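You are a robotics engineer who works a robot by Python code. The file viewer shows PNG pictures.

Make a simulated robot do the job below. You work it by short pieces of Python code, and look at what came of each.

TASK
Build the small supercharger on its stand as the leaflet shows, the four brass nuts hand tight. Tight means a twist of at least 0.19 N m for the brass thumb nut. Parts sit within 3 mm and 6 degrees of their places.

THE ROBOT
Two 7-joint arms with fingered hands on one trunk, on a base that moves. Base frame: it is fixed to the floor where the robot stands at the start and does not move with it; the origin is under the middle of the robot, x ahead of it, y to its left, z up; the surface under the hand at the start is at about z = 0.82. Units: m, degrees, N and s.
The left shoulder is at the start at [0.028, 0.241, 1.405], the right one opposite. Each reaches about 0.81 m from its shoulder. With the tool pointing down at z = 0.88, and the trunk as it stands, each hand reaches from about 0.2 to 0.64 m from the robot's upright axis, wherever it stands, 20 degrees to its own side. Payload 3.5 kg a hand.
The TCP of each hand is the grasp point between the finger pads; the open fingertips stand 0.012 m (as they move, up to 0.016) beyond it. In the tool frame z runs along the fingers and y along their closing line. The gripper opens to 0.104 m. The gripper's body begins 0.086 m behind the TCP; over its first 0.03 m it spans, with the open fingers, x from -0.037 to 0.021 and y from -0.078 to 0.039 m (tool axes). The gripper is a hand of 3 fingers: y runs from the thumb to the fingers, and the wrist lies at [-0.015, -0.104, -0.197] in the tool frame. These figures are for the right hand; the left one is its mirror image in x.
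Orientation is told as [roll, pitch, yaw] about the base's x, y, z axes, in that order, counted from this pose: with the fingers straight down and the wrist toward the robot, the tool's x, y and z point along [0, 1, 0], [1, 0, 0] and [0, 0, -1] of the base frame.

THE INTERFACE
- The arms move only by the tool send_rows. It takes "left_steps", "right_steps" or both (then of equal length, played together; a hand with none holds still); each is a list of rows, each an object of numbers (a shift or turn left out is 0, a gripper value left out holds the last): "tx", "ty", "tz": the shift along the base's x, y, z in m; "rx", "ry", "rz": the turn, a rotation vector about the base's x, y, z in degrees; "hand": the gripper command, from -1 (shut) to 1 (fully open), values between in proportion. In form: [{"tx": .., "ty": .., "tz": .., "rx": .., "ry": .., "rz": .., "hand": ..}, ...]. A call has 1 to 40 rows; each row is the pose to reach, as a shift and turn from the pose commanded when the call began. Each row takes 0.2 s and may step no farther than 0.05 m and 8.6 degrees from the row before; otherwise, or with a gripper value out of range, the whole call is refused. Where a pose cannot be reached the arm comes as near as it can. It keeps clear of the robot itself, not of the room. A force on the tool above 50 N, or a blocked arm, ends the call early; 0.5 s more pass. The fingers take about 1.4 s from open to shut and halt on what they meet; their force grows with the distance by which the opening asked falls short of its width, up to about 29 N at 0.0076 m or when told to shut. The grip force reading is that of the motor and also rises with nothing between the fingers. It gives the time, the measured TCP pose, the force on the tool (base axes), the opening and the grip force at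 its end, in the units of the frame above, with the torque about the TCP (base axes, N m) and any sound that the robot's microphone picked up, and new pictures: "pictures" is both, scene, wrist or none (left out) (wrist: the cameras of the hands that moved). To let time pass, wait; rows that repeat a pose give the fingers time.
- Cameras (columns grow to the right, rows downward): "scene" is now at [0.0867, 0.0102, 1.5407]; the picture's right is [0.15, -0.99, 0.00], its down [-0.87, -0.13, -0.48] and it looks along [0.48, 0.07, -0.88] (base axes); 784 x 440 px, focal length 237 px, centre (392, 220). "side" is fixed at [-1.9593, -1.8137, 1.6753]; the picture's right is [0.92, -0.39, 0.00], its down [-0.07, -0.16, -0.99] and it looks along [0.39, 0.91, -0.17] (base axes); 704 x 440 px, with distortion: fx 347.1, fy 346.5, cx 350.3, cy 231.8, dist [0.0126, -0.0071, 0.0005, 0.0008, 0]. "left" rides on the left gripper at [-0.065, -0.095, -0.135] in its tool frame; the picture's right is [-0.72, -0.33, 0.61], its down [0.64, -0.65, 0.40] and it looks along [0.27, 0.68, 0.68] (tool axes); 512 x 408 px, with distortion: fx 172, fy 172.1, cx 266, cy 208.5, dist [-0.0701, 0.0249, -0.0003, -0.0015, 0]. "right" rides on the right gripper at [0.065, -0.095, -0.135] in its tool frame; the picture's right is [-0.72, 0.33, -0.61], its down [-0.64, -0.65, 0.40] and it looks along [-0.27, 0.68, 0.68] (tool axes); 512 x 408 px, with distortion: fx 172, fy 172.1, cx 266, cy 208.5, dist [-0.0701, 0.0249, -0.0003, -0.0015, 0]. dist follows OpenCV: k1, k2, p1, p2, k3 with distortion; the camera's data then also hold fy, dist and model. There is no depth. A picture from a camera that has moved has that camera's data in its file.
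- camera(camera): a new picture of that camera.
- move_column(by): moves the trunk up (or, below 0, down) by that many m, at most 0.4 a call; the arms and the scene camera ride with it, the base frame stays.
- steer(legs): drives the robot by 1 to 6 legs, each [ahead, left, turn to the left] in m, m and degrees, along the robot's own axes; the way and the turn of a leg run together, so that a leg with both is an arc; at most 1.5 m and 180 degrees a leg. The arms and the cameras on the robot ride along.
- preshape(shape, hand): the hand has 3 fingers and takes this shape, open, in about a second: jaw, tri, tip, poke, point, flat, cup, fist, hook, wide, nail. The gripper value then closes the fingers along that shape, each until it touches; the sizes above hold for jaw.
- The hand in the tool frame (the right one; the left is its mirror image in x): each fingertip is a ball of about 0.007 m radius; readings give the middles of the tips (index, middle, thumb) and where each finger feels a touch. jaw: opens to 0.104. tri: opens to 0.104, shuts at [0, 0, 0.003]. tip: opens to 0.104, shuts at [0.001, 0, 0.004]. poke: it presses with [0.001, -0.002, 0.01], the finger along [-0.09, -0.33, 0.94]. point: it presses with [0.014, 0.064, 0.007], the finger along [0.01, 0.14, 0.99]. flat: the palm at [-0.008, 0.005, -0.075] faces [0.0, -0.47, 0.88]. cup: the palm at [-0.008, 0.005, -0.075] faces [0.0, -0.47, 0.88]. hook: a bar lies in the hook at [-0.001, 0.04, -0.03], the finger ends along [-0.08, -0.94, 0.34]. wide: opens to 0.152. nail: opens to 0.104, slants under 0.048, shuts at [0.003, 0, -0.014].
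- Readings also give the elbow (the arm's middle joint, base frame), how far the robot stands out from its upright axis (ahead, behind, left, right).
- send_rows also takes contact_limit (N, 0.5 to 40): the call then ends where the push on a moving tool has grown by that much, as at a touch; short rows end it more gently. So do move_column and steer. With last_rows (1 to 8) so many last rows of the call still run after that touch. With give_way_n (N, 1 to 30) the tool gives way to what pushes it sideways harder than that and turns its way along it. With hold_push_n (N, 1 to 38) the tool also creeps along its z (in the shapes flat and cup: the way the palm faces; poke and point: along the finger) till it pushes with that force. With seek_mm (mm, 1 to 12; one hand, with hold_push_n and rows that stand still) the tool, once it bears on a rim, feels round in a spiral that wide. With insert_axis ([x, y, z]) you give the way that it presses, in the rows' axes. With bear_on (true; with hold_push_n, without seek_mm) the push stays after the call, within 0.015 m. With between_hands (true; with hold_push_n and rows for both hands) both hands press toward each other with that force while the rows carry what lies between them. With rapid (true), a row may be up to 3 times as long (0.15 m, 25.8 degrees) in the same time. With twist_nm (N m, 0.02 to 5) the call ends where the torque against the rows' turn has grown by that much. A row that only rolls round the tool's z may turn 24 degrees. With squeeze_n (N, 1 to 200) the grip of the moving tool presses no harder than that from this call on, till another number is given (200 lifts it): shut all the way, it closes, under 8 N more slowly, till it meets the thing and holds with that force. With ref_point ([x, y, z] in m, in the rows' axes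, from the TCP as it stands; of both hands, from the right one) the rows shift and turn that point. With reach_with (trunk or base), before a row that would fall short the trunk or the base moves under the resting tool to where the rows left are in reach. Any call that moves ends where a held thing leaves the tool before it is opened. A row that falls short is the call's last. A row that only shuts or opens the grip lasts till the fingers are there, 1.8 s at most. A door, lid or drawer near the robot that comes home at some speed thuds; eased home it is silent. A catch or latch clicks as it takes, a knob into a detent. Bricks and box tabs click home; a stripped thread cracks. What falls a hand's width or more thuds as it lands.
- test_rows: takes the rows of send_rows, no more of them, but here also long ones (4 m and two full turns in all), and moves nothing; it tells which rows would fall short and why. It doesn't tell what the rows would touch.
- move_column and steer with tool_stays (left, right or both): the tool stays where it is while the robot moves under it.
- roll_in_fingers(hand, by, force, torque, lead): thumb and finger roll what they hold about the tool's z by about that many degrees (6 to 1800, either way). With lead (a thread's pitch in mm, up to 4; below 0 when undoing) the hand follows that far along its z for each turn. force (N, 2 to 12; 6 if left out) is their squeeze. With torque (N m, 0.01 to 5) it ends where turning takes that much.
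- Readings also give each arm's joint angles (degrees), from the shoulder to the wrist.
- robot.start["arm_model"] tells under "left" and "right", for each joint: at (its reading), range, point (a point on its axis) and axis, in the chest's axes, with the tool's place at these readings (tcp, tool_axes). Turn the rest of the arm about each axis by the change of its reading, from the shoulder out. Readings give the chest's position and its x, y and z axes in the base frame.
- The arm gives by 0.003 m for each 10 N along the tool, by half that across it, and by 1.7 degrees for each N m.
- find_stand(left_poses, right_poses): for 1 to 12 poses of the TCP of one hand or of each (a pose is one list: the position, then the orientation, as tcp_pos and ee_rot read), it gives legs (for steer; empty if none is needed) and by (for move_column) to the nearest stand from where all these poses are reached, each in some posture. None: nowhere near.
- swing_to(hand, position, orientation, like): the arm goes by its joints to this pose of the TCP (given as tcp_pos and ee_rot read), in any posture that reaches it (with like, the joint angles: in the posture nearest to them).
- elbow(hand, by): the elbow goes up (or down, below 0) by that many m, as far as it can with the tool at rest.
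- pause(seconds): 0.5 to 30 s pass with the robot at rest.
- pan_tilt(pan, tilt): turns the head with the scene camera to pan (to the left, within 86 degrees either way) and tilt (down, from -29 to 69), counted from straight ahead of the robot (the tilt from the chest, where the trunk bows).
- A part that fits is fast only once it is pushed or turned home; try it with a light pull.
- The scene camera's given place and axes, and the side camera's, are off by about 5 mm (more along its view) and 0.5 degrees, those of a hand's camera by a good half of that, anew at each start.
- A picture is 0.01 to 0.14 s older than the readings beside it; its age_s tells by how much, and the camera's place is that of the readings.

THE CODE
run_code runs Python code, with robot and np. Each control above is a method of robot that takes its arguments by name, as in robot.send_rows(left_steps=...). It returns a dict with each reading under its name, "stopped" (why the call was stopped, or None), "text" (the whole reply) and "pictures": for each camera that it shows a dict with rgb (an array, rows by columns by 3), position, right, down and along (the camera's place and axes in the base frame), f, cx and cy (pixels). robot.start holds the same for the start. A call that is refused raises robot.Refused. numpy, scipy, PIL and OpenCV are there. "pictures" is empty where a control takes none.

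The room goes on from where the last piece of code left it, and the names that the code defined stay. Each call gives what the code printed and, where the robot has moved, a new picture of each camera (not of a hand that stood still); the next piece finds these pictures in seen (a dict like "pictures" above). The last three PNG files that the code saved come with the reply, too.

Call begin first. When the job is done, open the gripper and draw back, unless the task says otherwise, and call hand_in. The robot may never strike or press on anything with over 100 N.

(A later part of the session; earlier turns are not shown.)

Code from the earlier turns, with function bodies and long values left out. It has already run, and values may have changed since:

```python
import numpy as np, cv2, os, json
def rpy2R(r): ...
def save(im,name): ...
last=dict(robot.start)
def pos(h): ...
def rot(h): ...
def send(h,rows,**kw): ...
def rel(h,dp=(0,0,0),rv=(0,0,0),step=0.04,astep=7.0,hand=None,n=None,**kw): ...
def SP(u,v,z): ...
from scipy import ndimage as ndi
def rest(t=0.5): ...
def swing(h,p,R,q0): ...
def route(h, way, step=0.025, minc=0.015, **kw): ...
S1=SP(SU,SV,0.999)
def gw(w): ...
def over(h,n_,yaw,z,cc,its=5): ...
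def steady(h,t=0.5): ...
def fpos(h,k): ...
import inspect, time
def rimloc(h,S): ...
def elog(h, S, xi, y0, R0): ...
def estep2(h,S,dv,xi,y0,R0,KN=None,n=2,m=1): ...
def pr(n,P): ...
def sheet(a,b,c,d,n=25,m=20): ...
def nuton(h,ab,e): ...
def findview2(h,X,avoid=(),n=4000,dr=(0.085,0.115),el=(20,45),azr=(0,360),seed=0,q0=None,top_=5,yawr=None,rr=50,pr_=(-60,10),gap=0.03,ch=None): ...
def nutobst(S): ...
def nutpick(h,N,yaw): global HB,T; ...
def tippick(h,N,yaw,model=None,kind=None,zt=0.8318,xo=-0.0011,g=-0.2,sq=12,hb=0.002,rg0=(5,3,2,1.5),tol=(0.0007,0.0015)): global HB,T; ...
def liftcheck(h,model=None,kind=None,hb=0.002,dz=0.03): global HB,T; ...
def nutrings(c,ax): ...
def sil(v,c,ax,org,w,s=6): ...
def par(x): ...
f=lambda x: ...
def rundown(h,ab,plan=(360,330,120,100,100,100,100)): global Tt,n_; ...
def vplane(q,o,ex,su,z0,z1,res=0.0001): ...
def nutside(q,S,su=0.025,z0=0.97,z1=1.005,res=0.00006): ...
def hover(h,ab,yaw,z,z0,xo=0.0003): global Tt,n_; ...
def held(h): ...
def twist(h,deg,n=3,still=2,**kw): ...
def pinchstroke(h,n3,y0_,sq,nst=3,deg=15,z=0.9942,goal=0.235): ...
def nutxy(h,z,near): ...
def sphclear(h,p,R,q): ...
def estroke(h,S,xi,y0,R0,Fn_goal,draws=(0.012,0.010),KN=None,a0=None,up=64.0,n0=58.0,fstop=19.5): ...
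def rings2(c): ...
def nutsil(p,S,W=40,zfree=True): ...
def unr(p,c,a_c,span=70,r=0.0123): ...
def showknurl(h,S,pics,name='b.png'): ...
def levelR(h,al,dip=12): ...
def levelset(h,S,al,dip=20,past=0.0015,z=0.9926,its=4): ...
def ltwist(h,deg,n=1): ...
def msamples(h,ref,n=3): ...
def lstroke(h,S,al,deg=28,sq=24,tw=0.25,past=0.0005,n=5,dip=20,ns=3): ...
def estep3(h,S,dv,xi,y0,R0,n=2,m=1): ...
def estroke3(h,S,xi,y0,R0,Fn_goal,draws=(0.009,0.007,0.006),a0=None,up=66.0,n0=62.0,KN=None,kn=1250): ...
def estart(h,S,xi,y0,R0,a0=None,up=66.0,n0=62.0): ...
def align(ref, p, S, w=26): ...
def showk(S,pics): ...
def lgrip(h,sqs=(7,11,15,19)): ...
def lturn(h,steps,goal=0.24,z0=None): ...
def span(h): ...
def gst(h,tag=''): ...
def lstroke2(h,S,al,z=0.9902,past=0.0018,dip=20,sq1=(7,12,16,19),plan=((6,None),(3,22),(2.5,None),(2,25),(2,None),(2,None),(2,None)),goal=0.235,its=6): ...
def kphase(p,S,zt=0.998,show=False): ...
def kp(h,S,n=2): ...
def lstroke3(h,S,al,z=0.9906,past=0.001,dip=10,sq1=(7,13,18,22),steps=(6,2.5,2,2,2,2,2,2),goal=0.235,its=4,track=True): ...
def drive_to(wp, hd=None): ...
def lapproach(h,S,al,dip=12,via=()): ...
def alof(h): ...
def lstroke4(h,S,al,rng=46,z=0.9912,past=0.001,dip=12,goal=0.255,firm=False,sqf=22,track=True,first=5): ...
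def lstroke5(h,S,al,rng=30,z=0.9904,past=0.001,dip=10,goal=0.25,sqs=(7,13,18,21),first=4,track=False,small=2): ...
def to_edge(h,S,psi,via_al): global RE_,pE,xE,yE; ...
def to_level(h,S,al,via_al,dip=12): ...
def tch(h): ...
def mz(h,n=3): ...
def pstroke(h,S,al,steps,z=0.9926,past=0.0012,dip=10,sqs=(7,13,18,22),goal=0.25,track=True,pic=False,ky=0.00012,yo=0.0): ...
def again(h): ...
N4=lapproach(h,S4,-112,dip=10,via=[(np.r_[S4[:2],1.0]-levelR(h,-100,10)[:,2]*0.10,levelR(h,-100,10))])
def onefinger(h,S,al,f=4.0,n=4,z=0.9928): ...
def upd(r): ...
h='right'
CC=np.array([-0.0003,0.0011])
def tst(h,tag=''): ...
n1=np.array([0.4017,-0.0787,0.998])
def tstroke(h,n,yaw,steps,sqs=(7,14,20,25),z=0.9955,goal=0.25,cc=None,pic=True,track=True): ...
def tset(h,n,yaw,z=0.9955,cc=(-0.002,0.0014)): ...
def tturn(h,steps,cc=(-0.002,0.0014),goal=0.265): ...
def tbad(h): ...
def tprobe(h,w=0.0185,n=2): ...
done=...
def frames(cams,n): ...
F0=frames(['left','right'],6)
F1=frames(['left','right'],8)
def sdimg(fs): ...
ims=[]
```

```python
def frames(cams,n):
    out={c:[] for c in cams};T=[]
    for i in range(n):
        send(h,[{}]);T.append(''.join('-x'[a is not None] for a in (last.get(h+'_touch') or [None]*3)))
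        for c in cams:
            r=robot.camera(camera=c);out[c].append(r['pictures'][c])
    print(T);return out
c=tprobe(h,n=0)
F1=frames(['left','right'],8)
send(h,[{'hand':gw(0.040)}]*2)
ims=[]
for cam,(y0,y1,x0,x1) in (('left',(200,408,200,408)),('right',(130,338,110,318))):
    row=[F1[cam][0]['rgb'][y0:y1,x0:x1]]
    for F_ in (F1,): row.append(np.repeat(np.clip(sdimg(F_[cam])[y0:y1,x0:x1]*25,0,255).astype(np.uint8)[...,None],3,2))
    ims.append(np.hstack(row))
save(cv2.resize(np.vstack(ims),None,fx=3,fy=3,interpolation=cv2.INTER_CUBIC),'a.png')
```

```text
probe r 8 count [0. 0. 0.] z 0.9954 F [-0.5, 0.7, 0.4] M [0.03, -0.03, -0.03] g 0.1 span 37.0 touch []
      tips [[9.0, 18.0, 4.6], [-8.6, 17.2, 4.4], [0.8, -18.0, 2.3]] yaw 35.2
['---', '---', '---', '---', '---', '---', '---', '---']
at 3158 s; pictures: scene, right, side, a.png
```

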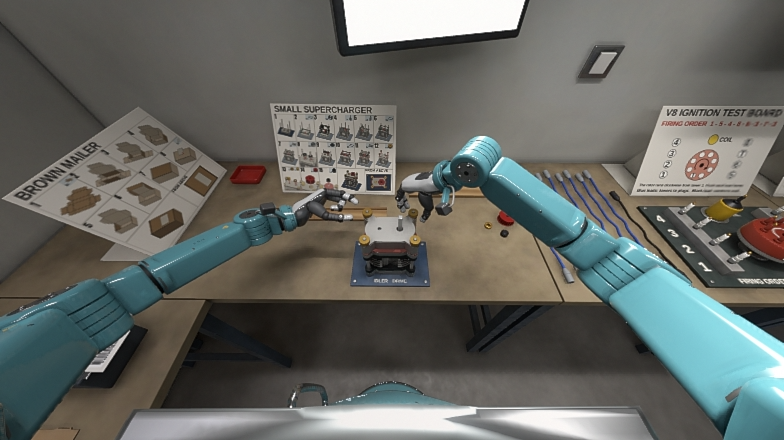

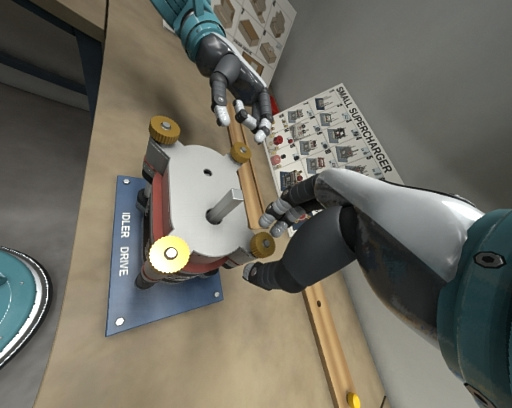

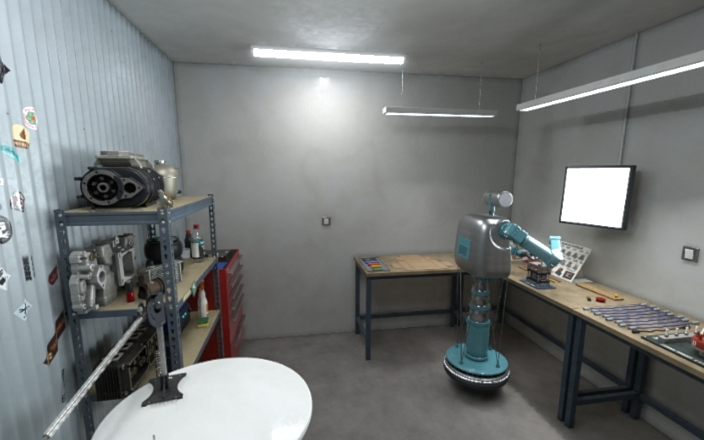

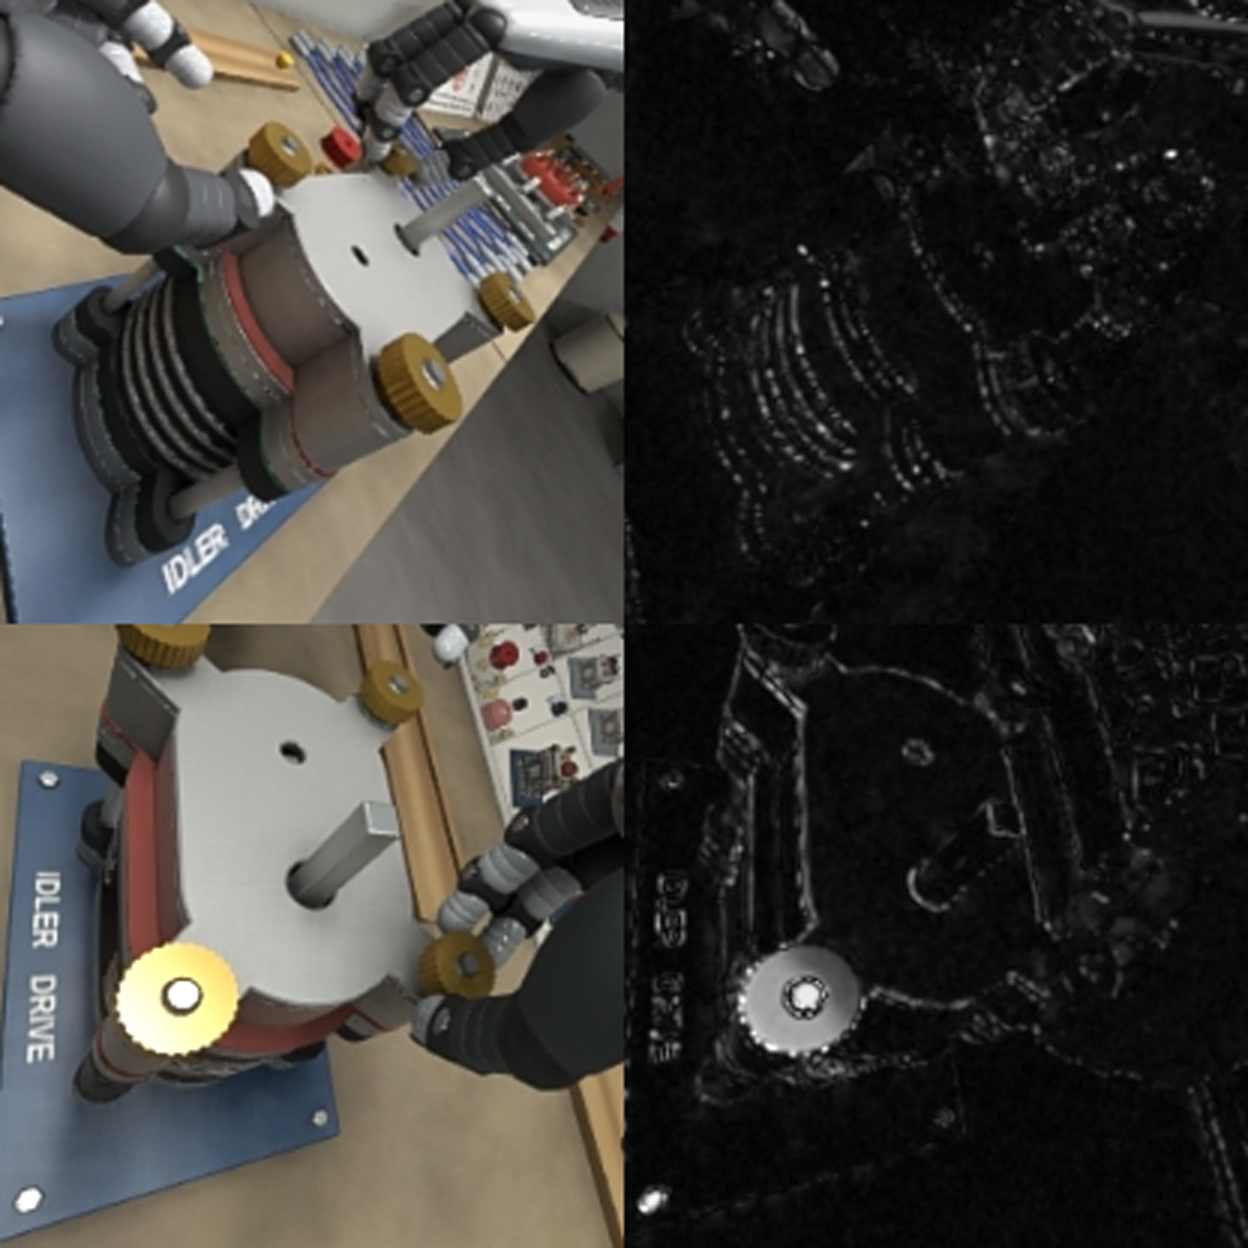

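```python
def tgrip(h,sqs=(7,14,19)):
    send(h,[{'hand':gw(0.027)}]*2)
    for sq in sqs:
        t0=time.time();s0=last['time'];send(h,[{'hand':-1}]*2,squeeze_n=sq);tst(h,'sq %d r %.0f'%(sq,(time.time()-t0)/(last['time']-s0)))
        if tbad(h) or last[h+'_wrist_force'][2]>2.5: return False
    return True
for k in range(3):
    tset(h,n1,55,z=0.9966,cc=(-0.0010,0.0011))
    ok=tgrip(h)
    if ok: ms=tturn(h,[6,6,6,5,5,4,4,4,4,3,3,3,3,3,3],cc=(-0.001,0.0011))
    send(h,[{'hand':gw(0.036)}]*2)
    if ok: break
send(h,[{'hand':gw(0.042)}]*2)
rel(h,rv=[0,0,35-last[h+'_ee_rot'][2]],astep=15);over(h,n1,35,0.9957,CC,its=3);print([kp(h,n1,3) for i in range(2)])
```

```text
over err [0.4 0.4 0.3]
right [0.3996, -0.0792, 0.9969] [0.0, 0.1, 55.2] F [-0.4, 0.0, -0.1] Fm None M [0.0, 0.03, -0.01] w 0.0377 g 0.0 touch None q [58, 25, -53, 88, 68, -71, -21] stop None
sq 7 r 10 z 0.9986 F [2.1, 0.6, 4.7] M [0.12, -0.29, -0.03] g 0.6 span 34.2 touch [[6.2, 9.6, 4.3], [-8.8, 10.2, 7.9], None]
      tips [[8.7, 15.3, 3.9], [-8.2, 15.7, 7.7], [0.5, -17.9, 5.2]] yaw 55.4
over err [-0.1  0.5 -0.3]
right [0.4001, -0.0796, 0.9971] [0.1, 0.4, 54.7] F [-0.6, -0.1, -0.1] Fm None M [0.01, 0.02, 0.01] w 0.0366 g 0.1 touch None q [59, 24, -53, 88, 68, -72, -20] stop None
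sq 7 r 13 z 1.0021 F [0.1, -0.5, 4.2] M [-0.03, 0.02, -0.01] g 2.4 span 27.3 touch []
      tips [[10.6, 11.5, 5.2], [-9.3, 13.8, 4.8], [0.8, -14.0, 4.4]] yaw 54.6
over err [0.5 0.8 0.2]
right [0.4001, -0.0797, 0.9969] [-0.3, 0.2, 54.9] F [-0.3, -0.3, -0.5] Fm None M [0.03, -0.02, 0.0] w 0.0378 g 0.1 touch None q [58, 25, -53, 88, 68, -72, -20] stop None
sq 7 r 13 z 1.0025 F [-6.0, 1.2, 15.6] M [0.28, 0.04, 0.02] g 1.7 span 23.0 touch [[7.5, 5.5, 5.5], [-5.1, 12.9, 12.5], [-1.5, -10.4, 4.5]]
      tips [[9.1, 6.6, 4.9], [-8.9, 14.5, 5.3], [1.7, -15.2, 3.9]] yaw 54.9
over err [ 0.5 -0.9 -1.8]
right [0.4002, -0.0778, 0.9972] [0.1, 0.2, 35.0] F [-0.4, 0.4, 0.3] Fm None M [0.02, 0.01, 0.01] w 0.0428 g 0.0 touch None q [55, 25, -53, 96, 52, -72, 6] stop None
['knurl 7.9 (amp 1.5, 52 deg seen)', 'knurl 7.6 (amp 1.4, 52 deg seen)']
at 3185 s; pictures: scene, right, side
```

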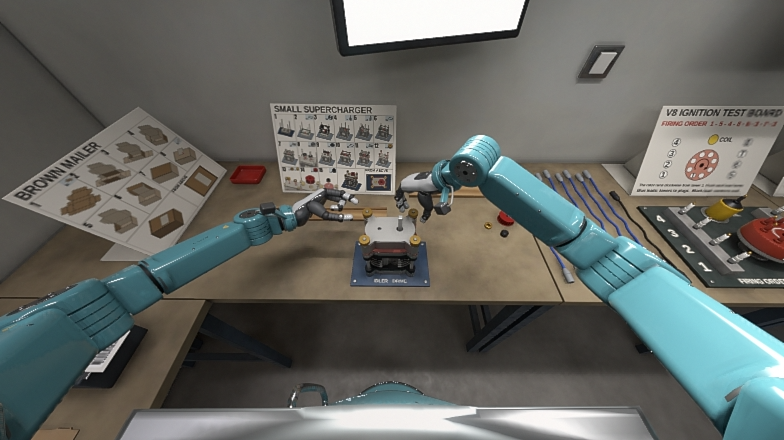

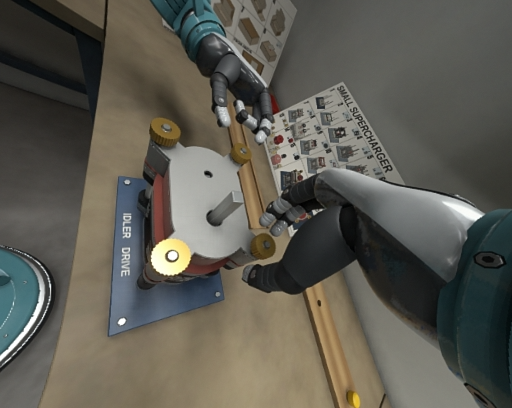

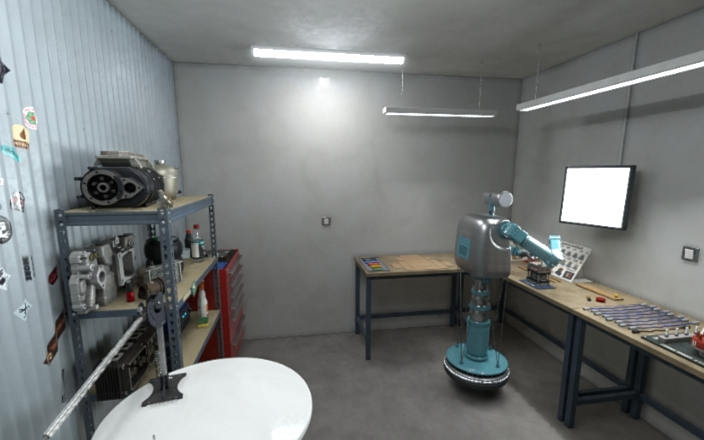

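```python
tset(h,n1,55,z=0.9960,cc=(-0.0012,0.0011))
L='left'
send(L,[{'hand':gw(0.042)}]*2)
levelset(L,N4,-112,dip=10,past=0.001,z=0.9928,its=4)
yL=rot(L)[:,1];rel(L,-yL*0.009);totL=0.009
for i in range(6):
    rest(0.5);fy=np.array(last[L+'_mean force'])@yL
    if fy>3.5: break
    rel(L,-yL*0.002);totL+=0.002
steady(L);steady(L)
ok=tgrip(h);gst(L,'left')
if ok: ms=tturn(h,[6,6,6,5,5,4,4,4,4,3,3,3,3,3,3],cc=(-0.001,0.0011))
gst(L,'left')
send(h,[{'hand':gw(0.042)}]*2)
rel(L,yL*totL)
rel(h,rv=[0,0,35-last[h+'_ee_rot'][2]],astep=15);over(h,n1,35,0.9957,CC,its=3);print([kp(h,n1,3) for i in range(2)])
```

```text
over err [-0.5 -1.2  0.1]
right [0.4006, -0.0784, 0.9954] [0.2, -0.2, 54.8] F [0.0, -0.1, -0.5] Fm None M [0.0, -0.01, -0.01] w 0.0428 g 0.2 touch None q [58, 24, -53, 88, 68, -71, -20] stop None
levelset err [-0.4  1.2  0.7]
left [0.4296, 0.0354, 0.9924] [-80.0, 0.3, -22.0] F [-0.4, 0.4, 0.4] Fm None M [0.01, 0.0, 0.02] w 0.0424 g 0.0 touch None q [46, 39, -66, 79, -20, 26, 154] stop None
  ratio 9.1 F [ 7.7 -3.1 -0.3] Fm [ 7.09 -1.8  -1.02] M [0.02, -0.01, 0.04] g 0.1 w 0.0449 z 0.9932 [1, None, None]
  ratio 10.0 F [ 8.5 -2.8 -0.5] Fm [ 8.   -3.13 -0.67] M [-0.02, 0.01, 0.03] g 0.1 w 0.0449 z 0.9933 [1, None, None]
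sq 7 r 11 z 0.9992 F [-2.3, -1.7, 3.9] M [-0.04, 0.04, -0.01] g 0.0 span 32.7 touch [[5.3, 11.8, 4.6], None, None]
      tips [[8.7, 16.0, 4.7], [-8.1, 20.1, 4.5], [0.2, -15.6, 3.9]] yaw 54.8
left z 0.9956 F [6.0, 2.7, 1.5] M [-0.01, -0.07, 0.14] g 0.0 span 63.3 touch []
left z 0.9956 F [6.0, 2.7, 1.5] M [-0.01, -0.07, 0.14] g 0.0 span 63.3 touch []
over err [ 0.6  0.6 -0.7]
right [0.4003, -0.0797, 0.9962] [0.2, 0.0, 34.8] F [0.2, 0.5, 0.2] Fm None M [0.01, -0.03, 0.0] w 0.0425 g 0.1 touch None q [55, 26, -53, 97, 52, -72, 6] stop None
['knurl 9.4 (amp 1.2, 52 deg seen)', 'knurl 9.5 (amp 1.2, 52 deg seen)']
at 3211 s; pictures: scene, left, side
```

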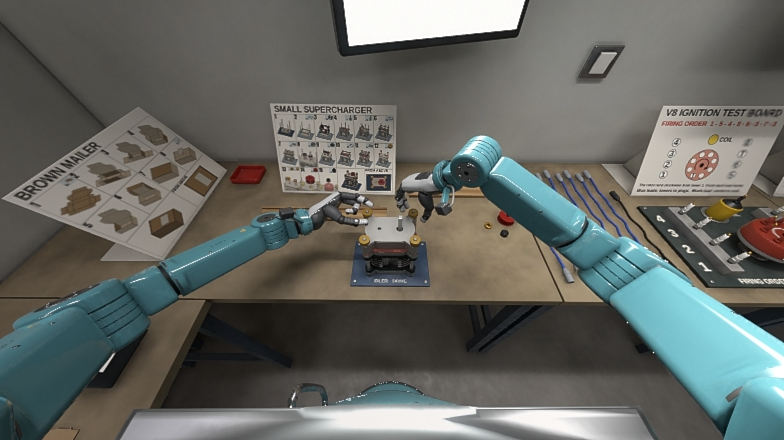

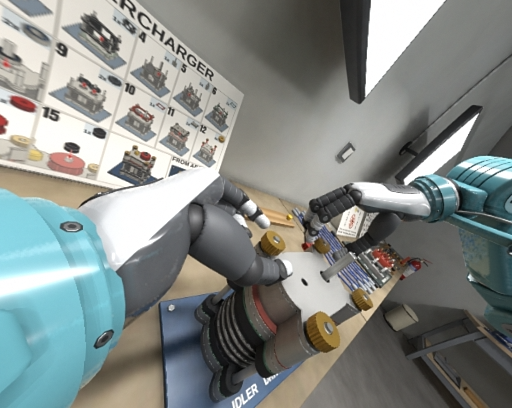

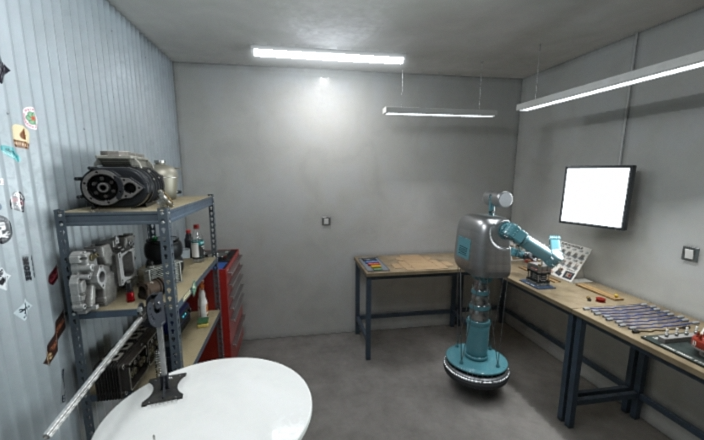

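```python
def relax(L,N,al,t=6.0,f=2.0):
    send(L,[{'hand':gw(0.042)}]*2)
    levelset(L,N,al,dip=10,past=0.001,z=0.9928,its=4)
    yL=rot(L)[:,1];rel(L,-yL*0.0075);totL=0.0075
    for i in range(8):
        rest(0.5);fy=np.array(last[L+'_mean force'])@yL
        if fy>f-0.5: break
        rel(L,-yL*0.0015);totL+=0.0015
    for i in range(int(t/2)): steady(L,2.0)
    rel(L,yL*totL)
tset(h,n1,55,z=0.9960,cc=(-0.0012,0.0011))
relax('left',N4,-112,t=8)
ok=tgrip(h)
if ok: ms=tturn(h,[6,6,6,5,5,4,4,4,4,3,3,3,3,3,3],cc=(-0.001,0.0011))
send(h,[{'hand':gw(0.042)}]*2)
rel(h,rv=[0,0,35-last[h+'_ee_rot'][2]],astep=15); over(h,n1,35,0.9957,CC,its=3); print([kp(h,n1,3) for i in range(2)])
```

```text
over err [-0.5  0.1 -0.4]
right [0.4008, -0.0792, 0.9962] [-0.2, -0.2, 55.7] F [0.0, -0.4, -0.4] Fm None M [-0.03, 0.01, -0.01] w 0.0425 g 0.1 touch None q [59, 25, -53, 88, 69, -71, -21] stop None
levelset err [1.  0.6 0.6]
left [0.429, 0.0352, 0.9926] [-80.4, 0.0, -22.0] F [-0.4, 0.5, -0.1] Fm None M [-0.01, -0.05, 0.0] w 0.0431 g 0.0 touch None q [45, 39, -66, 79, -19, 26, 153] stop None
  ratio 11.2 F [ 4.1 -2.6 -0.8] Fm [ 4.19 -1.98 -0.01] M [0.03, 0.01, 0.07] g 0.2 w 0.0442 z 0.9927 [1, None, None]
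  ratio 11.2 F [ 4.7 -3.4 -0.6] Fm [ 5.11 -2.49 -0.19] M [0.01, 0.0, 0.01] g 0.0 w 0.0433 z 0.992 [1, None, None]
  ratio 10.5 F [ 5.8 -1.7 -0.9] Fm [ 5.64 -2.31 -0.36] M [0.01, 0.02, 0.05] g 0.1 w 0.0423 z 0.9919 [1, None, None]
  ratio 10.7 F [ 5.3 -1.8 -1. ] Fm [ 5.68 -2.46  0.02] M [-0.02, 0.01, 0.01] g 0.1 w 0.0424 z 0.9921 [1, None, None]
sq 7 r 10 z 0.9969 F [0.7, 0.8, 1.8] M [0.03, -0.01, -0.02] g 4.3 span 30.4 touch [[5.7, 13.4, 3.3], [-7.4, 11.4, 3.4], [-0.6, -9.6, 1.6]]
      tips [[9.1, 15.6, 2.6], [-8.9, 13.6, 3.1], [-0.4, -13.3, 1.9]] yaw 55.4
sq 14 r 14 z 0.9968 F [-0.7, -0.7, 0.0] M [0.03, -0.02, 0.02] g 11.7 span 28.7 touch [[5.9, 11.9, 3.2], [-7.2, 10.8, 2.6], [-0.3, -9.9, 2.1]]
      tips [[8.0, 14.9, 3.0], [-9.1, 14.1, 2.9], [-0.5, -12.5, 1.4]] yaw 55.4
sq 19 r 13 z 0.9969 F [-1.3, -1.6, 0.1] M [0.02, 0.02, 0.03] g 19.2 span 25.2 touch [[7.0, 11.1, 3.0], [-8.1, 10.0, 3.5], [-0.1, -10.4, 1.9]]
      tips [[8.8, 13.1, 3.6], [-8.5, 11.7, 3.1], [-0.5, -10.3, 1.9]] yaw 55.4
Mnut 0.050 r 12 z 0.9972 F [-0.4, -0.4, -0.3] M [0.02, -0.01, 0.05] g 19.2 span 25.9 touch [[7.3, 12.1, 3.6], [-8.2, 10.8, 2.8], [-0.1, -9.2, 2.2]]
      tips [[9.2, 13.5, 4.7], [-8.5, 11.7, 3.1], [-0.5, -10.3, 1.9]] yaw 49.6
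[0.05]
over err [ 0.1 -0.3  0.4]
right [0.4, -0.0794, 0.995] [-0.1, 0.0, 35.1] F [-0.8, 0.3, -0.6] Fm None M [0.02, 0.0, 0.0] w 0.0422 g 0.0 touch None q [56, 26, -53, 97, 52, -71, 6] stop None
['knurl 11.4 (amp 1.0, 52 deg seen)', 'knurl 11.6 (amp 1.0, 52 deg seen)']
at 3238 s; pictures: scene, side
```

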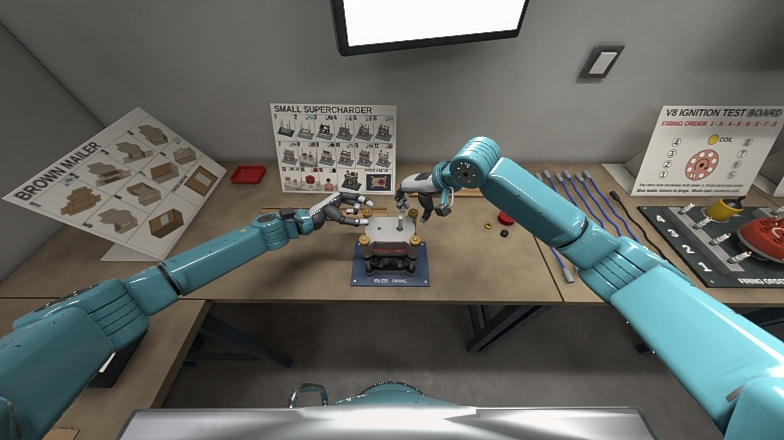

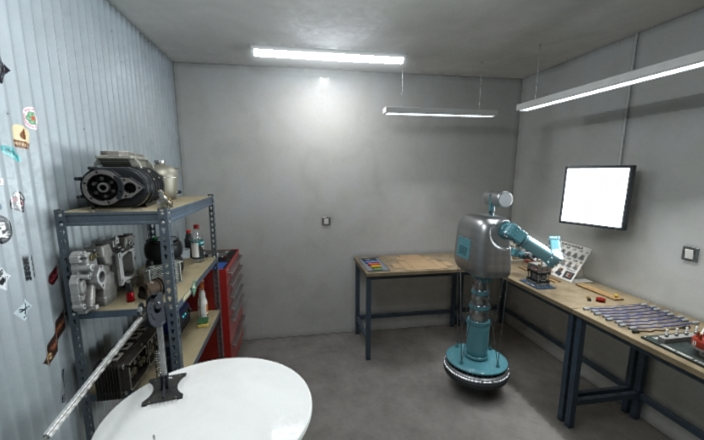

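```python
def tbad(h): return last[h+'_width']<0.006 or np.linalg.norm(last[h+'_wrist_force'])>14 or last['stopped'] or abs(last[h+'_fingertips'][2][0])>0.0115 or pos(h)[2]>0.9998
t00=time.time()
tset(h,n1,55,z=0.9958,cc=(-0.0012,0.0011))
ok=tgrip(h,(7,14,19))
if ok: ms=tturn(h,[8,8,7,6,5,5,4,4,4,4,4],cc=(-0.001,0.0011))
send(h,[{'hand':gw(0.042)}]*2)
rel(h,rv=[0,0,35-last[h+'_ee_rot'][2]],astep=15); over(h,n1,35,0.9957,CC,its=3); print([kp(h,n1,3) for i in range(2)], time.time()-t00)
```

```text
over err [0.7 0.  1.2]
right [0.3986, -0.079, 0.9951] [0.2, -0.1, 54.7] F [-0.2, 0.0, 0.6] Fm None M [-0.03, -0.01, 0.02] w 0.0422 g 0.0 touch None q [59, 25, -53, 88, 68, -71, -20] stop None
sq 7 r 23 z 0.9951 F [-0.7, -2.0, 5.7] M [0.09, -0.18, -0.02] g 6.4 span 24.2 touch [[7.8, 9.0, 3.6], [-7.7, 10.5, 4.4], [0.0, -9.9, 2.8]]
      tips [[8.5, 9.6, 4.2], [-8.2, 12.3, 4.2], [-0.8, -12.7, 3.0]] yaw 54.7
over err [-0.3 -1.  -0.5]
right [0.4007, -0.0774, 0.9967] [0.0, 0.2, 35.0] F [-0.6, -0.1, 0.3] Fm None M [0.02, 0.02, 0.03] w 0.0425 g 0.0 touch None q [56, 26, -54, 96, 52, -71, 7] stop None
['knurl 7.5 (amp 1.4, 52 deg seen)', 'knurl 7.5 (amp 1.4, 52 deg seen)'] 82.1102340221405
at 3247 s; pictures: scene, side
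```

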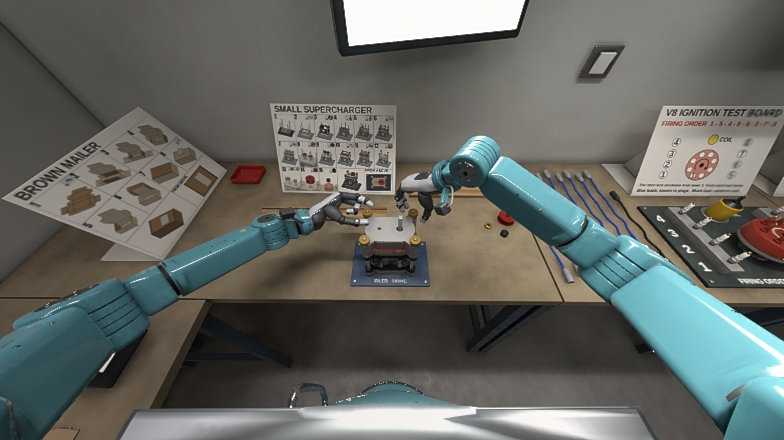

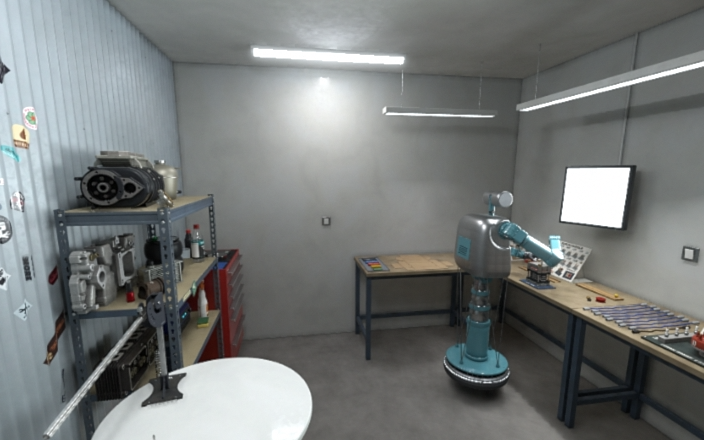

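```python
rel(h,[0,0,0.06],step=0.02)
print(route(h,[(SP(0.24,-0.05,1.09),rpy2R([0,0,40]))],step=0.035,minc=0.02))
upd(robot.preshape(shape='tip',hand=h));send(h,[{'hand':gw(0.040)}]*2)
swing(h,SP(0.22,0.0,1.06),levelR(h,60,15),[30,45,-50,95,-20,10,150])
N1_=lapproach(h,S1,105,dip=10,via=[(np.r_[S1[:2],1.0]-levelR(h,85,10)[:,2]*0.10,levelR(h,85,10))]);print(N1_)
```

```text
worst (0.067, 'studs', 0, array([ 0.379, -0.105,  1.061]))
True
[  9.5306  68.846  -31.3041 116.9002 -15.573   -2.2971 156.0219] 3.783410111924071e-07
right [0.3223, -0.2268, 1.06] [74.9, 0.0, -30.1] F [-0.1, -0.1, -0.5] Fm None M [0.01, -0.01, 0.0] w 0.0403 g 0.1 touch None q [9, 68, -30, 117, 1, -2, 139] stop None
worst (0.04, 'nuts', 0, array([ 0.413, -0.121,  1.001]))
right [0.4139, -0.1206, 0.9985] [80.0, 0.2, 15.3] F [-0.6, -0.2, -0.8] Fm None M [0.04, 0.01, -0.01] w 0.0403 g 0.0 touch None q [62, 27, -79, 41, -13, 65, 151] stop None
pos [ 0.4018 -0.0778  0.998 ] yaw 90.00 tilt(x,y) 0.00 0.00 uv [57.2 42.5] n [50] mad 0.27 sd [0.17 0.19]
nominal [ 0.4016 -0.0786  0.999 ]
[ 0.4018 -0.0778  0.998 ]
at 3258 s; pictures: scene, right, side, a.png
```

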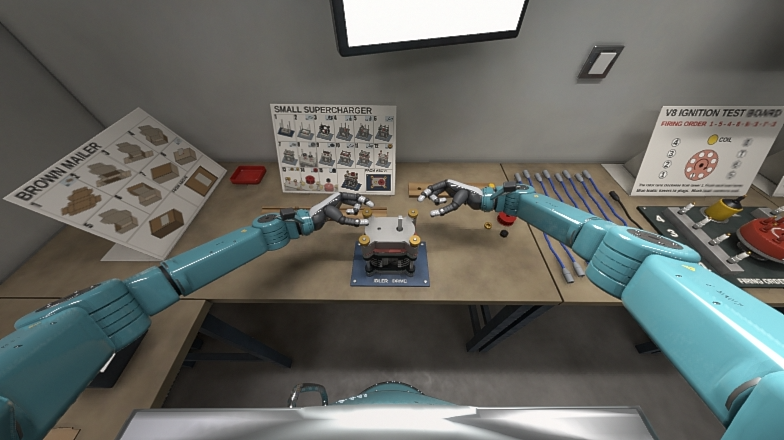

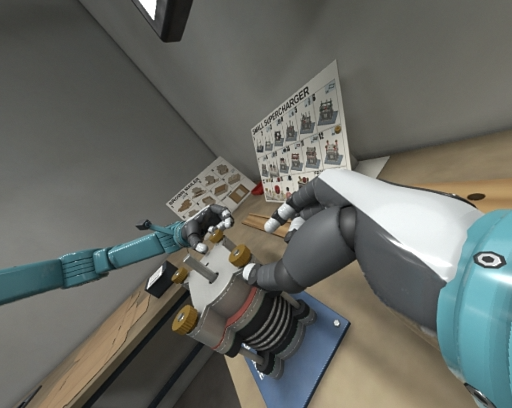

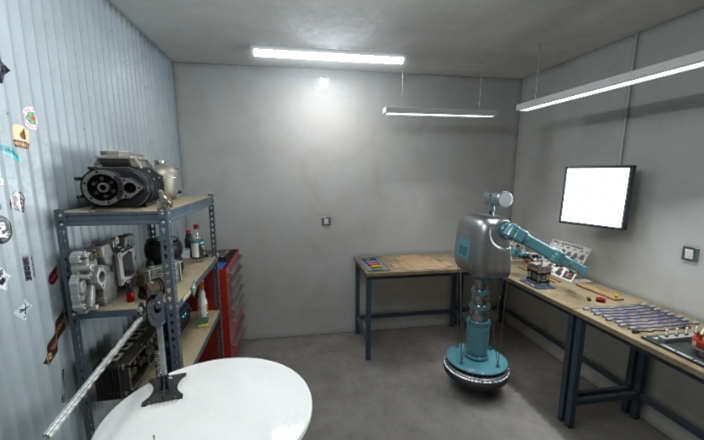

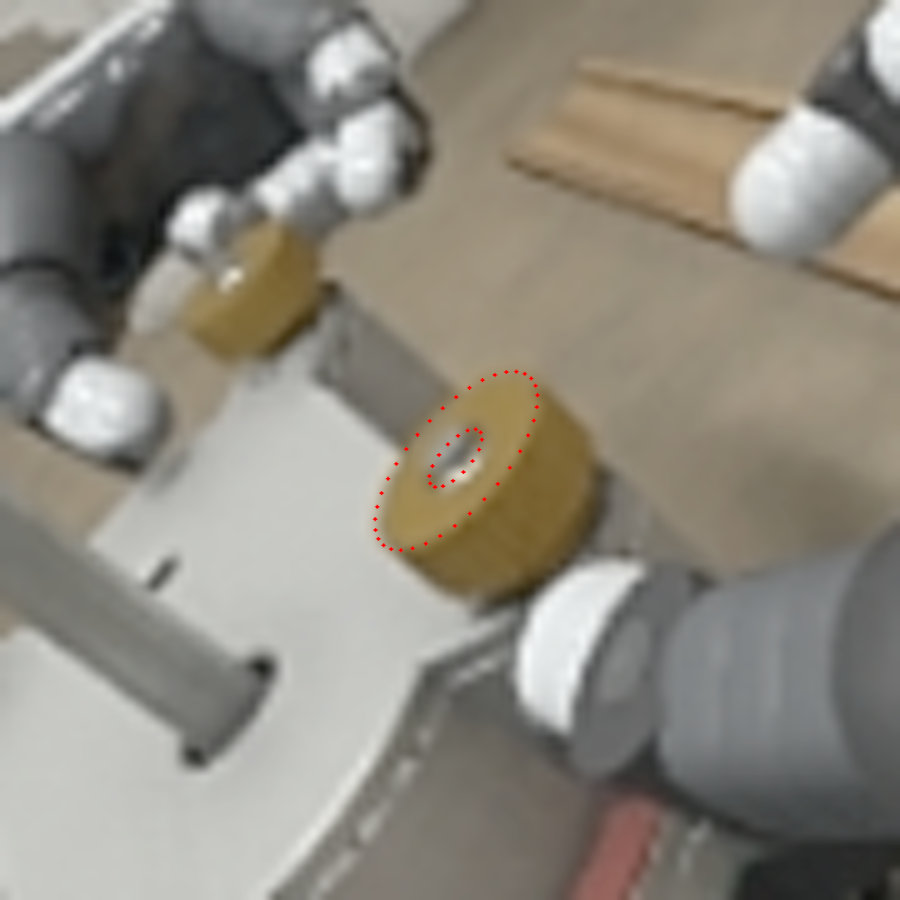

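```python
n1=np.array([0.4017,-0.0783,0.998])
def pgrip(h,sqs=(13,18,22),w=0.0225):
    send(h,[{'hand':gw(0.029)}]*2,squeeze_n=8)
    t0=time.time();s0=last['time'];send(h,[{'hand':gw(w)}]*2);gst(h,'w r %.0f'%((time.time()-t0)/(last['time']-s0)))
    if not held(h) or span(h)<0.031 or np.linalg.norm(last[h+'_wrist_force'])>5: return False
    for sq in sqs:
        send(h,[{'hand':-1}]*2,squeeze_n=sq);gst(h,'sq %d'%sq)
        if not held(h) or span(h)<0.027 or np.linalg.norm(last[h+'_wrist_force'])>8: return False
    return True
def pturn(h,S,steps,goal=0.26,track=False,ky=0.00012):
    ms=[];miss=0
    for d in steps:
        F=np.array(last[h+'_wrist_force']);y=rot(h)[:,1];dp=y*np.clip(F@y*ky,-0.0006,0.0006)
        t0=time.time();s0=last['time']
        send(h,[{'rz':-float(d),'tx':float(dp[0]),'ty':float(dp[1])}],ref_point=[float(a) for a in rot(h)[:,2]*0.003])
        ms.append(last[h+'_moment'][2]);zz=rot(h)[:,2]
        gst(h,'al %.1f Mz %.3f r %.0f %s'%(np.degrees(np.arctan2(zz[1],zz[0])),ms[-1],(time.time()-t0)/(last['time']-s0),kp(h,S) if track else ''))
        miss=0 if held(h) else miss+1
        if miss>1 or span(h)<0.0255 or last['stopped'] or np.linalg.norm(last[h+'_wrist_force'])>14: break
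        if (len(ms)>2 and np.mean(ms[-3:])>goal) or ms[-1]>goal+0.1: break
    print(np.round(ms,3));return ms
t00=time.time()
levelset(h,n1,108,dip=10,past=0.0012,z=0.9928,its=6)
relax('left',N4,-112,t=4)
ok=pgrip(h)
if ok: ms=pturn(h,n1,[6,5,5,4,3,3,3])
send(h,[{'hand':gw(0.039)}]*2);print(time.time()-t00)
```

```text
levelset err [ 0.6 -0.5  0.3]
right [0.4018, -0.0798, 0.9932] [79.8, -0.1, 18.1] F [0.0, 0.1, -0.1] Fm None M [-0.03, 0.03, 0.03] w 0.0403 g 0.1 touch None q [61, 27, -80, 48, -14, 60, 151] stop None
levelset err [0.  0.9 0.7]
left [0.4298, 0.0359, 0.9921] [-79.8, 0.0, -22.0] F [1.7, 0.6, 0.1] Fm None M [-0.03, -0.04, 0.04] w 0.0428 g 0.1 touch None q [46, 39, -67, 79, -18, 26, 153] stop None
  ratio 9.9 F [ 4.2 -1.8  0.6] Fm [ 3.17 -1.41  0.53] M [0.0, -0.01, 0.01] g 0.0 w 0.0431 z 0.9928 [1, None, None]
  ratio 9.3 F [ 4.4 -2.3  0.5] Fm [ 4.44 -2.01 -0.02] M [0.01, 0.0, 0.05] g 0.1 w 0.0434 z 0.9926 [1, None, None]
w r 8 z 0.9934 F [0.9, -1.4, 0.8] M [0.0, -0.01, 0.0] g 1.6 span 33.8 touch [[-0.1, 11.5, 4.0], None, [0.0, -10.2, 2.4]]
sq 13 z 0.9933 F [-0.1, -0.8, 0.0] M [0.01, 0.01, -0.02] g 12.9 span 33.1 touch [[0.0, 11.5, 3.8], None, [0.1, -11.0, 1.0]]
sq 18 z 0.9927 F [-0.3, -0.5, 1.1] M [-0.01, 0.06, -0.02] g 18.1 span 32.2 touch [[0.6, 11.9, 4.4], None, [-0.2, -10.8, 2.0]]
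sq 22 z 0.9934 F [-0.3, 0.2, -0.5] M [-0.01, -0.03, -0.03] g 22.0 span 32.4 touch [[-0.6, 11.8, 3.8], None, [-0.6, -10.7, 2.3]]
al 102.2 Mz 0.030 r 9  z 0.9936 F [-2.9, -0.1, -1.0] M [-0.01, -0.01, 0.03] g 22.2 span 30.9 touch [[0.6, 11.3, 3.9], None, [-0.4, -11.9, 2.3]]
al 97.1 Mz 0.030 r 9  z 0.9936 F [0.6, 1.1, -0.2] M [0.0, 0.02, 0.03] g 21.9 span 31.0 touch [[0.3, 11.7, 4.1], None, [0.4, -11.1, 1.3]]
al 92.0 Mz 0.020 r 10  z 0.9935 F [-0.2, 0.2, -0.9] M [0.0, -0.03, 0.02] g 22.3 span 31.0 touch [[-0.2, 11.7, 4.1], None, [-0.3, -11.3, 2.0]]
al 88.1 Mz 0.050 r 10  z 0.9935 F [-0.6, 1.6, 0.4] M [0.0, 0.05, 0.05] g 22.3 span 31.0 touch [[0.0, 11.9, 3.9], None, [0.0, -11.2, 1.9]]
al 85.3 Mz 0.030 r 9  z 0.9938 F [0.0, -0.2, -0.2] M [0.03, 0.0, 0.03] g 22.0 span 31.0 touch [[-0.2, 11.9, 4.3], None, [-0.2, -10.7, 2.7]]
al 82.2 Mz 0.030 r 10  z 0.9937 F [-0.7, 0.3, 0.2] M [0.02, -0.02, 0.03] g 22.0 span 31.9 touch [[1.9, 11.6, 3.5], None, [-0.4, -10.7, 2.0]]
al 79.3 Mz 0.080 r 9  z 0.9936 F [2.6, 0.8, 0.4] M [-0.04, 0.02, 0.08] g 22.2 span 32.4 touch [[0.9, 11.4, 4.3], None, [0.0, -10.9, 1.6]]
[0.03 0.03 0.02 0.05 0.03 0.03 0.08]
171.49912929534912
at 3285 s; pictures: scene, right, side
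```

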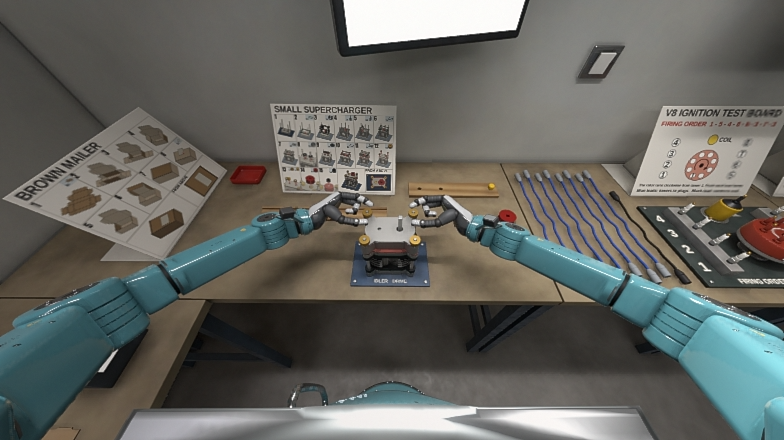

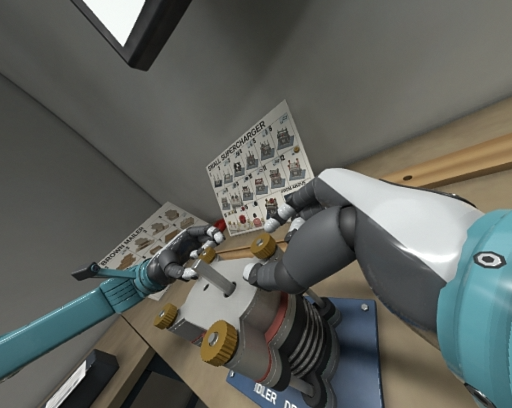

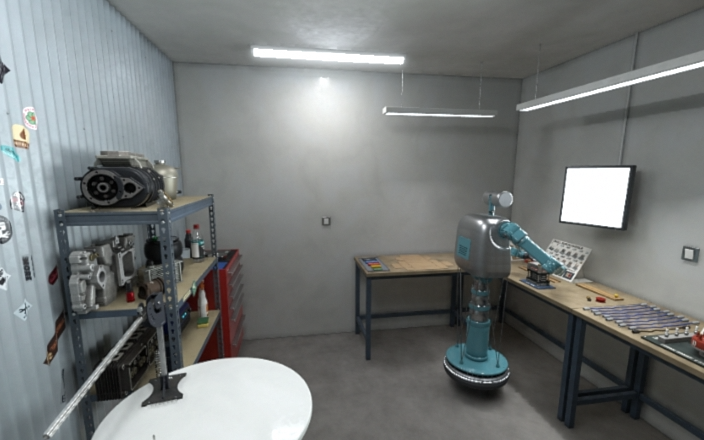

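```python
t00=time.time()
again(h)
levelset(h,n1,108,dip=10,past=0.0012,z=0.9928,its=6)
ok=pgrip(h,(13,20))
if ok: ms=pturn(h,n1,[7,7,6,5,5],track=True)
send(h,[{'hand':gw(0.039)}]*2);print(time.time()-t00)
```

```text
levelset err [-1.9  0.1 -0.8]
right [0.4039, -0.0803, 0.995] [79.9, 0.1, 18.3] F [-0.4, 0.0, 0.4] Fm None M [0.02, 0.02, -0.02] w 0.0416 g 0.1 touch None q [61, 27, -81, 47, -13, 61, 151] stop None
w r 8 z 0.9951 F [-0.7, -0.1, 0.7] M [0.01, -0.02, -0.06] g 2.8 span 35.7 touch [[1.1, 12.6, 1.4], None, [0.1, -13.5, 3.6]]
sq 13 z 0.9942 F [-2.4, -0.3, 0.5] M [-0.02, 0.02, 0.05] g 12.5 span 34.3 touch [[-0.2, 11.5, 2.6], None, [0.0, -12.8, 4.7]]
sq 20 z 0.9941 F [-1.5, -1.3, 1.2] M [0.02, -0.02, 0.06] g 20.1 span 32.2 touch [[-0.2, 12.2, 1.4], None, [0.4, -11.1, 4.0]]
al 101.3 Mz 0.090 r 10 knurl 3.5 (amp 1.0, 29 deg seen) z 0.9942 F [-0.7, -0.5, 0.0] M [0.01, 0.02, 0.09] g 19.8 span 32.8 touch [[0.3, 12.7, 1.7], None, [0.0, -12.0, 3.8]]
al 94.0 Mz 0.080 r 11 knurl 11.1 (amp 1.0, 28 deg seen) z 0.9936 F [-1.5, 1.6, 0.2] M [0.04, -0.02, 0.08] g 19.8 span 32.8 touch [[-0.4, 12.5, 2.3], None, [0.6, -11.9, 4.8]]
al 88.2 Mz 0.090 r 11 knurl 4.5 (amp 1.0, 27 deg seen) z 0.9937 F [-2.4, 0.9, 0.6] M [0.04, 0.01, 0.09] g 20.3 span 33.0 touch [[-0.7, 12.2, 3.6], None, [0.0, -12.2, 4.3]]
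al 83.2 Mz 0.090 r 11 knurl 8.9 (amp 1.7, 28 deg seen) z 0.9933 F [0.9, 2.5, 0.1] M [-0.01, -0.01, 0.09] g 19.7 span 32.6 touch [[0.2, 12.1, 3.3], None, [0.0, -12.3, 3.5]]
al 78.1 Mz 0.120 r 11 knurl 1.3 (amp 2.0, 27 deg seen) z 0.9928 F [-1.0, 2.1, 3.6] M [-0.01, 0.0, 0.12] g 20.3 span 32.6 touch [[0.3, 11.9, 3.5], None, [1.1, -12.1, 3.4]]
[0.09 0.08 0.09 0.09 0.12]
107.25540947914124
at 3300 s; pictures: scene, side
```

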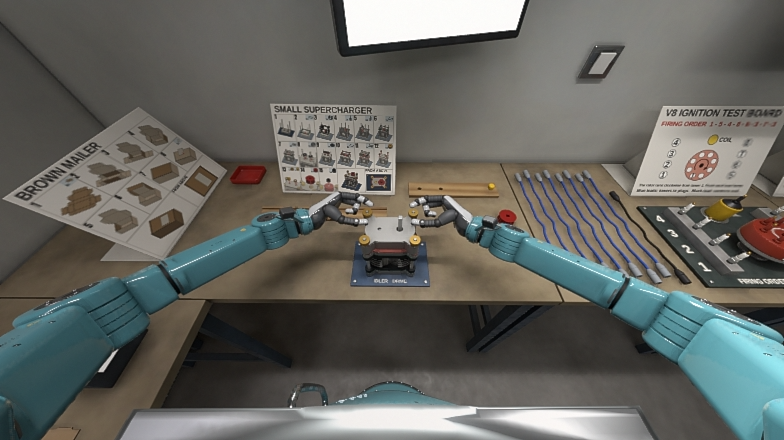

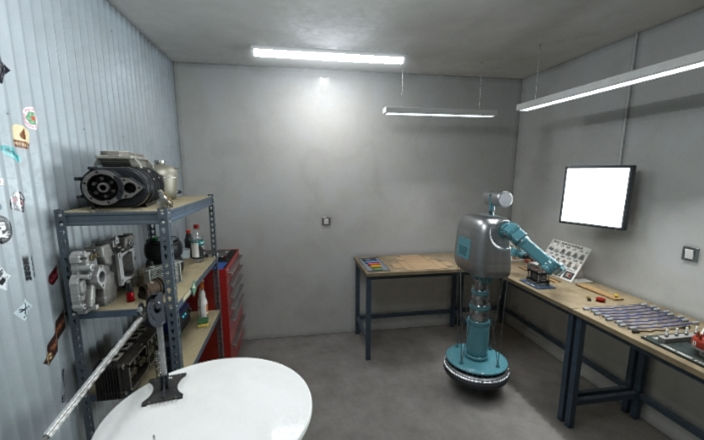

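```python
def s1stroke(steps,sqs=(13,21),al=110,track=True,goal=0.26):
    t00=time.time()
    again(h)
    levelset(h,n1,al,dip=10,past=0.0012,z=0.9930,its=7)
    ok=pgrip(h,sqs);ms=[]
    if ok: ms=pturn(h,n1,steps,track=track,goal=goal)
    send(h,[{'hand':gw(0.039)}]*2);print('wall',round(time.time()-t00));return ok,ms
ok,ms=s1stroke([8,7,6,6])
if ok: ok,ms=s1stroke([8,7,6,6])
```

```text
levelset err [-0.2  0.2 -0. ]
right [0.4022, -0.0805, 0.9933] [80.4, 0.1, 19.9] F [-0.7, 0.3, -0.3] Fm None M [0.01, 0.01, -0.01] w 0.0392 g 0.1 touch None q [62, 25, -83, 43, -12, 64, 150] stop None
w r 7 z 0.9935 F [-0.8, 0.5, 0.4] M [0.01, -0.03, -0.01] g 0.0 span 39.1 touch []
wall 23
at 3308 s; pictures: scene, right, side
```

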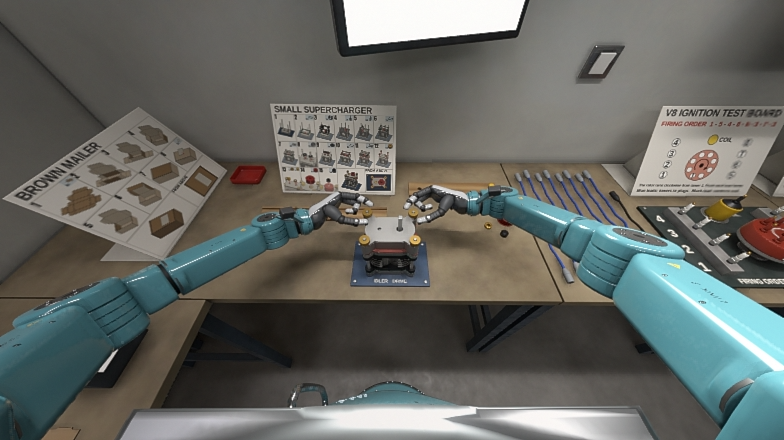

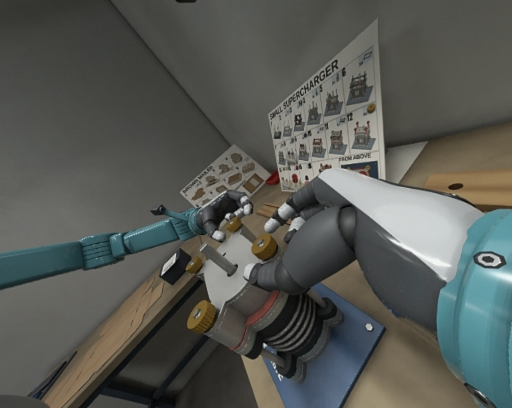

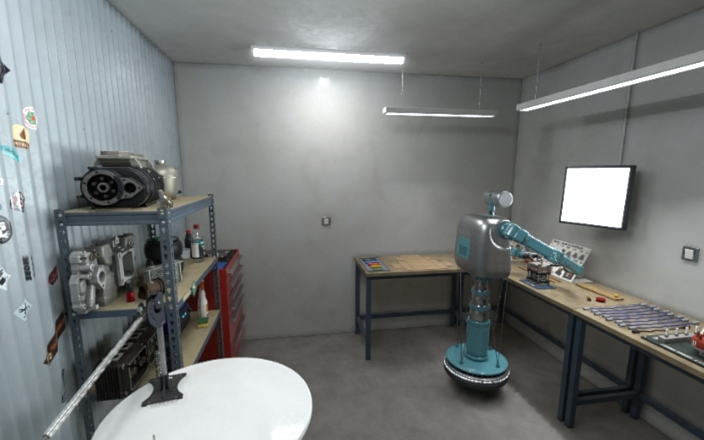

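```python
def pgrip(h,sqs=(13,18,22),ws=(0.022,0.0188,0.0156)):
    send(h,[{'hand':gw(0.029)}]*2,squeeze_n=8)
    for w in ws:
        t0=time.time();s0=last['time'];send(h,[{'hand':gw(w)}]*2);gst(h,'w %.4f r %.0f'%(w,(time.time()-t0)/(last['time']-s0)))
        if span(h)<0.031 or np.linalg.norm(last[h+'_wrist_force'])>5: return False
        if held(h): break
    else: return False
    for sq in sqs:
        send(h,[{'hand':-1}]*2,squeeze_n=sq);gst(h,'sq %d'%sq)
        if not held(h) or span(h)<0.027 or np.linalg.norm(last[h+'_wrist_force'])>8: return False
    return True
ok,ms=s1stroke([8,7,6,6])
if ok: ok,ms=s1stroke([8,7,6,6])
```

```text
levelset err [-0.6 -0.   0.5]
right [0.4022, -0.0803, 0.9934] [80.0, 0.0, 20.2] F [0.0, 0.4, 0.4] Fm None M [0.0, 0.0, 0.03] w 0.04 g 0.1 touch None q [63, 24, -83, 42, -12, 65, 150] stop None
w 0.0220 r 8 z 0.9936 F [-0.5, 0.3, 0.3] M [-0.02, -0.02, 0.01] g 0.0 span 38.7 touch [None, None, [-0.1, -12.3, 1.9]]
w 0.0188 r 12 z 0.9932 F [-1.3, 0.6, 0.6] M [-0.02, 0.04, -0.01] g 8.0 span 35.1 touch [[0.3, 12.2, 3.9], None, [-0.2, -12.8, 0.7]]
sq 13 z 0.9935 F [-0.8, 0.8, -0.5] M [-0.03, -0.02, -0.06] g 13.5 span 34.3 touch [[-0.2, 12.4, 2.9], None, [0.4, -12.7, 0.9]]
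sq 21 z 0.9952 F [-14.9, -0.8, 2.2] M [-0.03, -0.05, -0.05] g 20.7 span 14.7 touch [[4.3, 1.0, -1.7], None, [-2.8, -8.0, 0.3]]
wall 121
at 3323 s; pictures: scene, right, left, side
```

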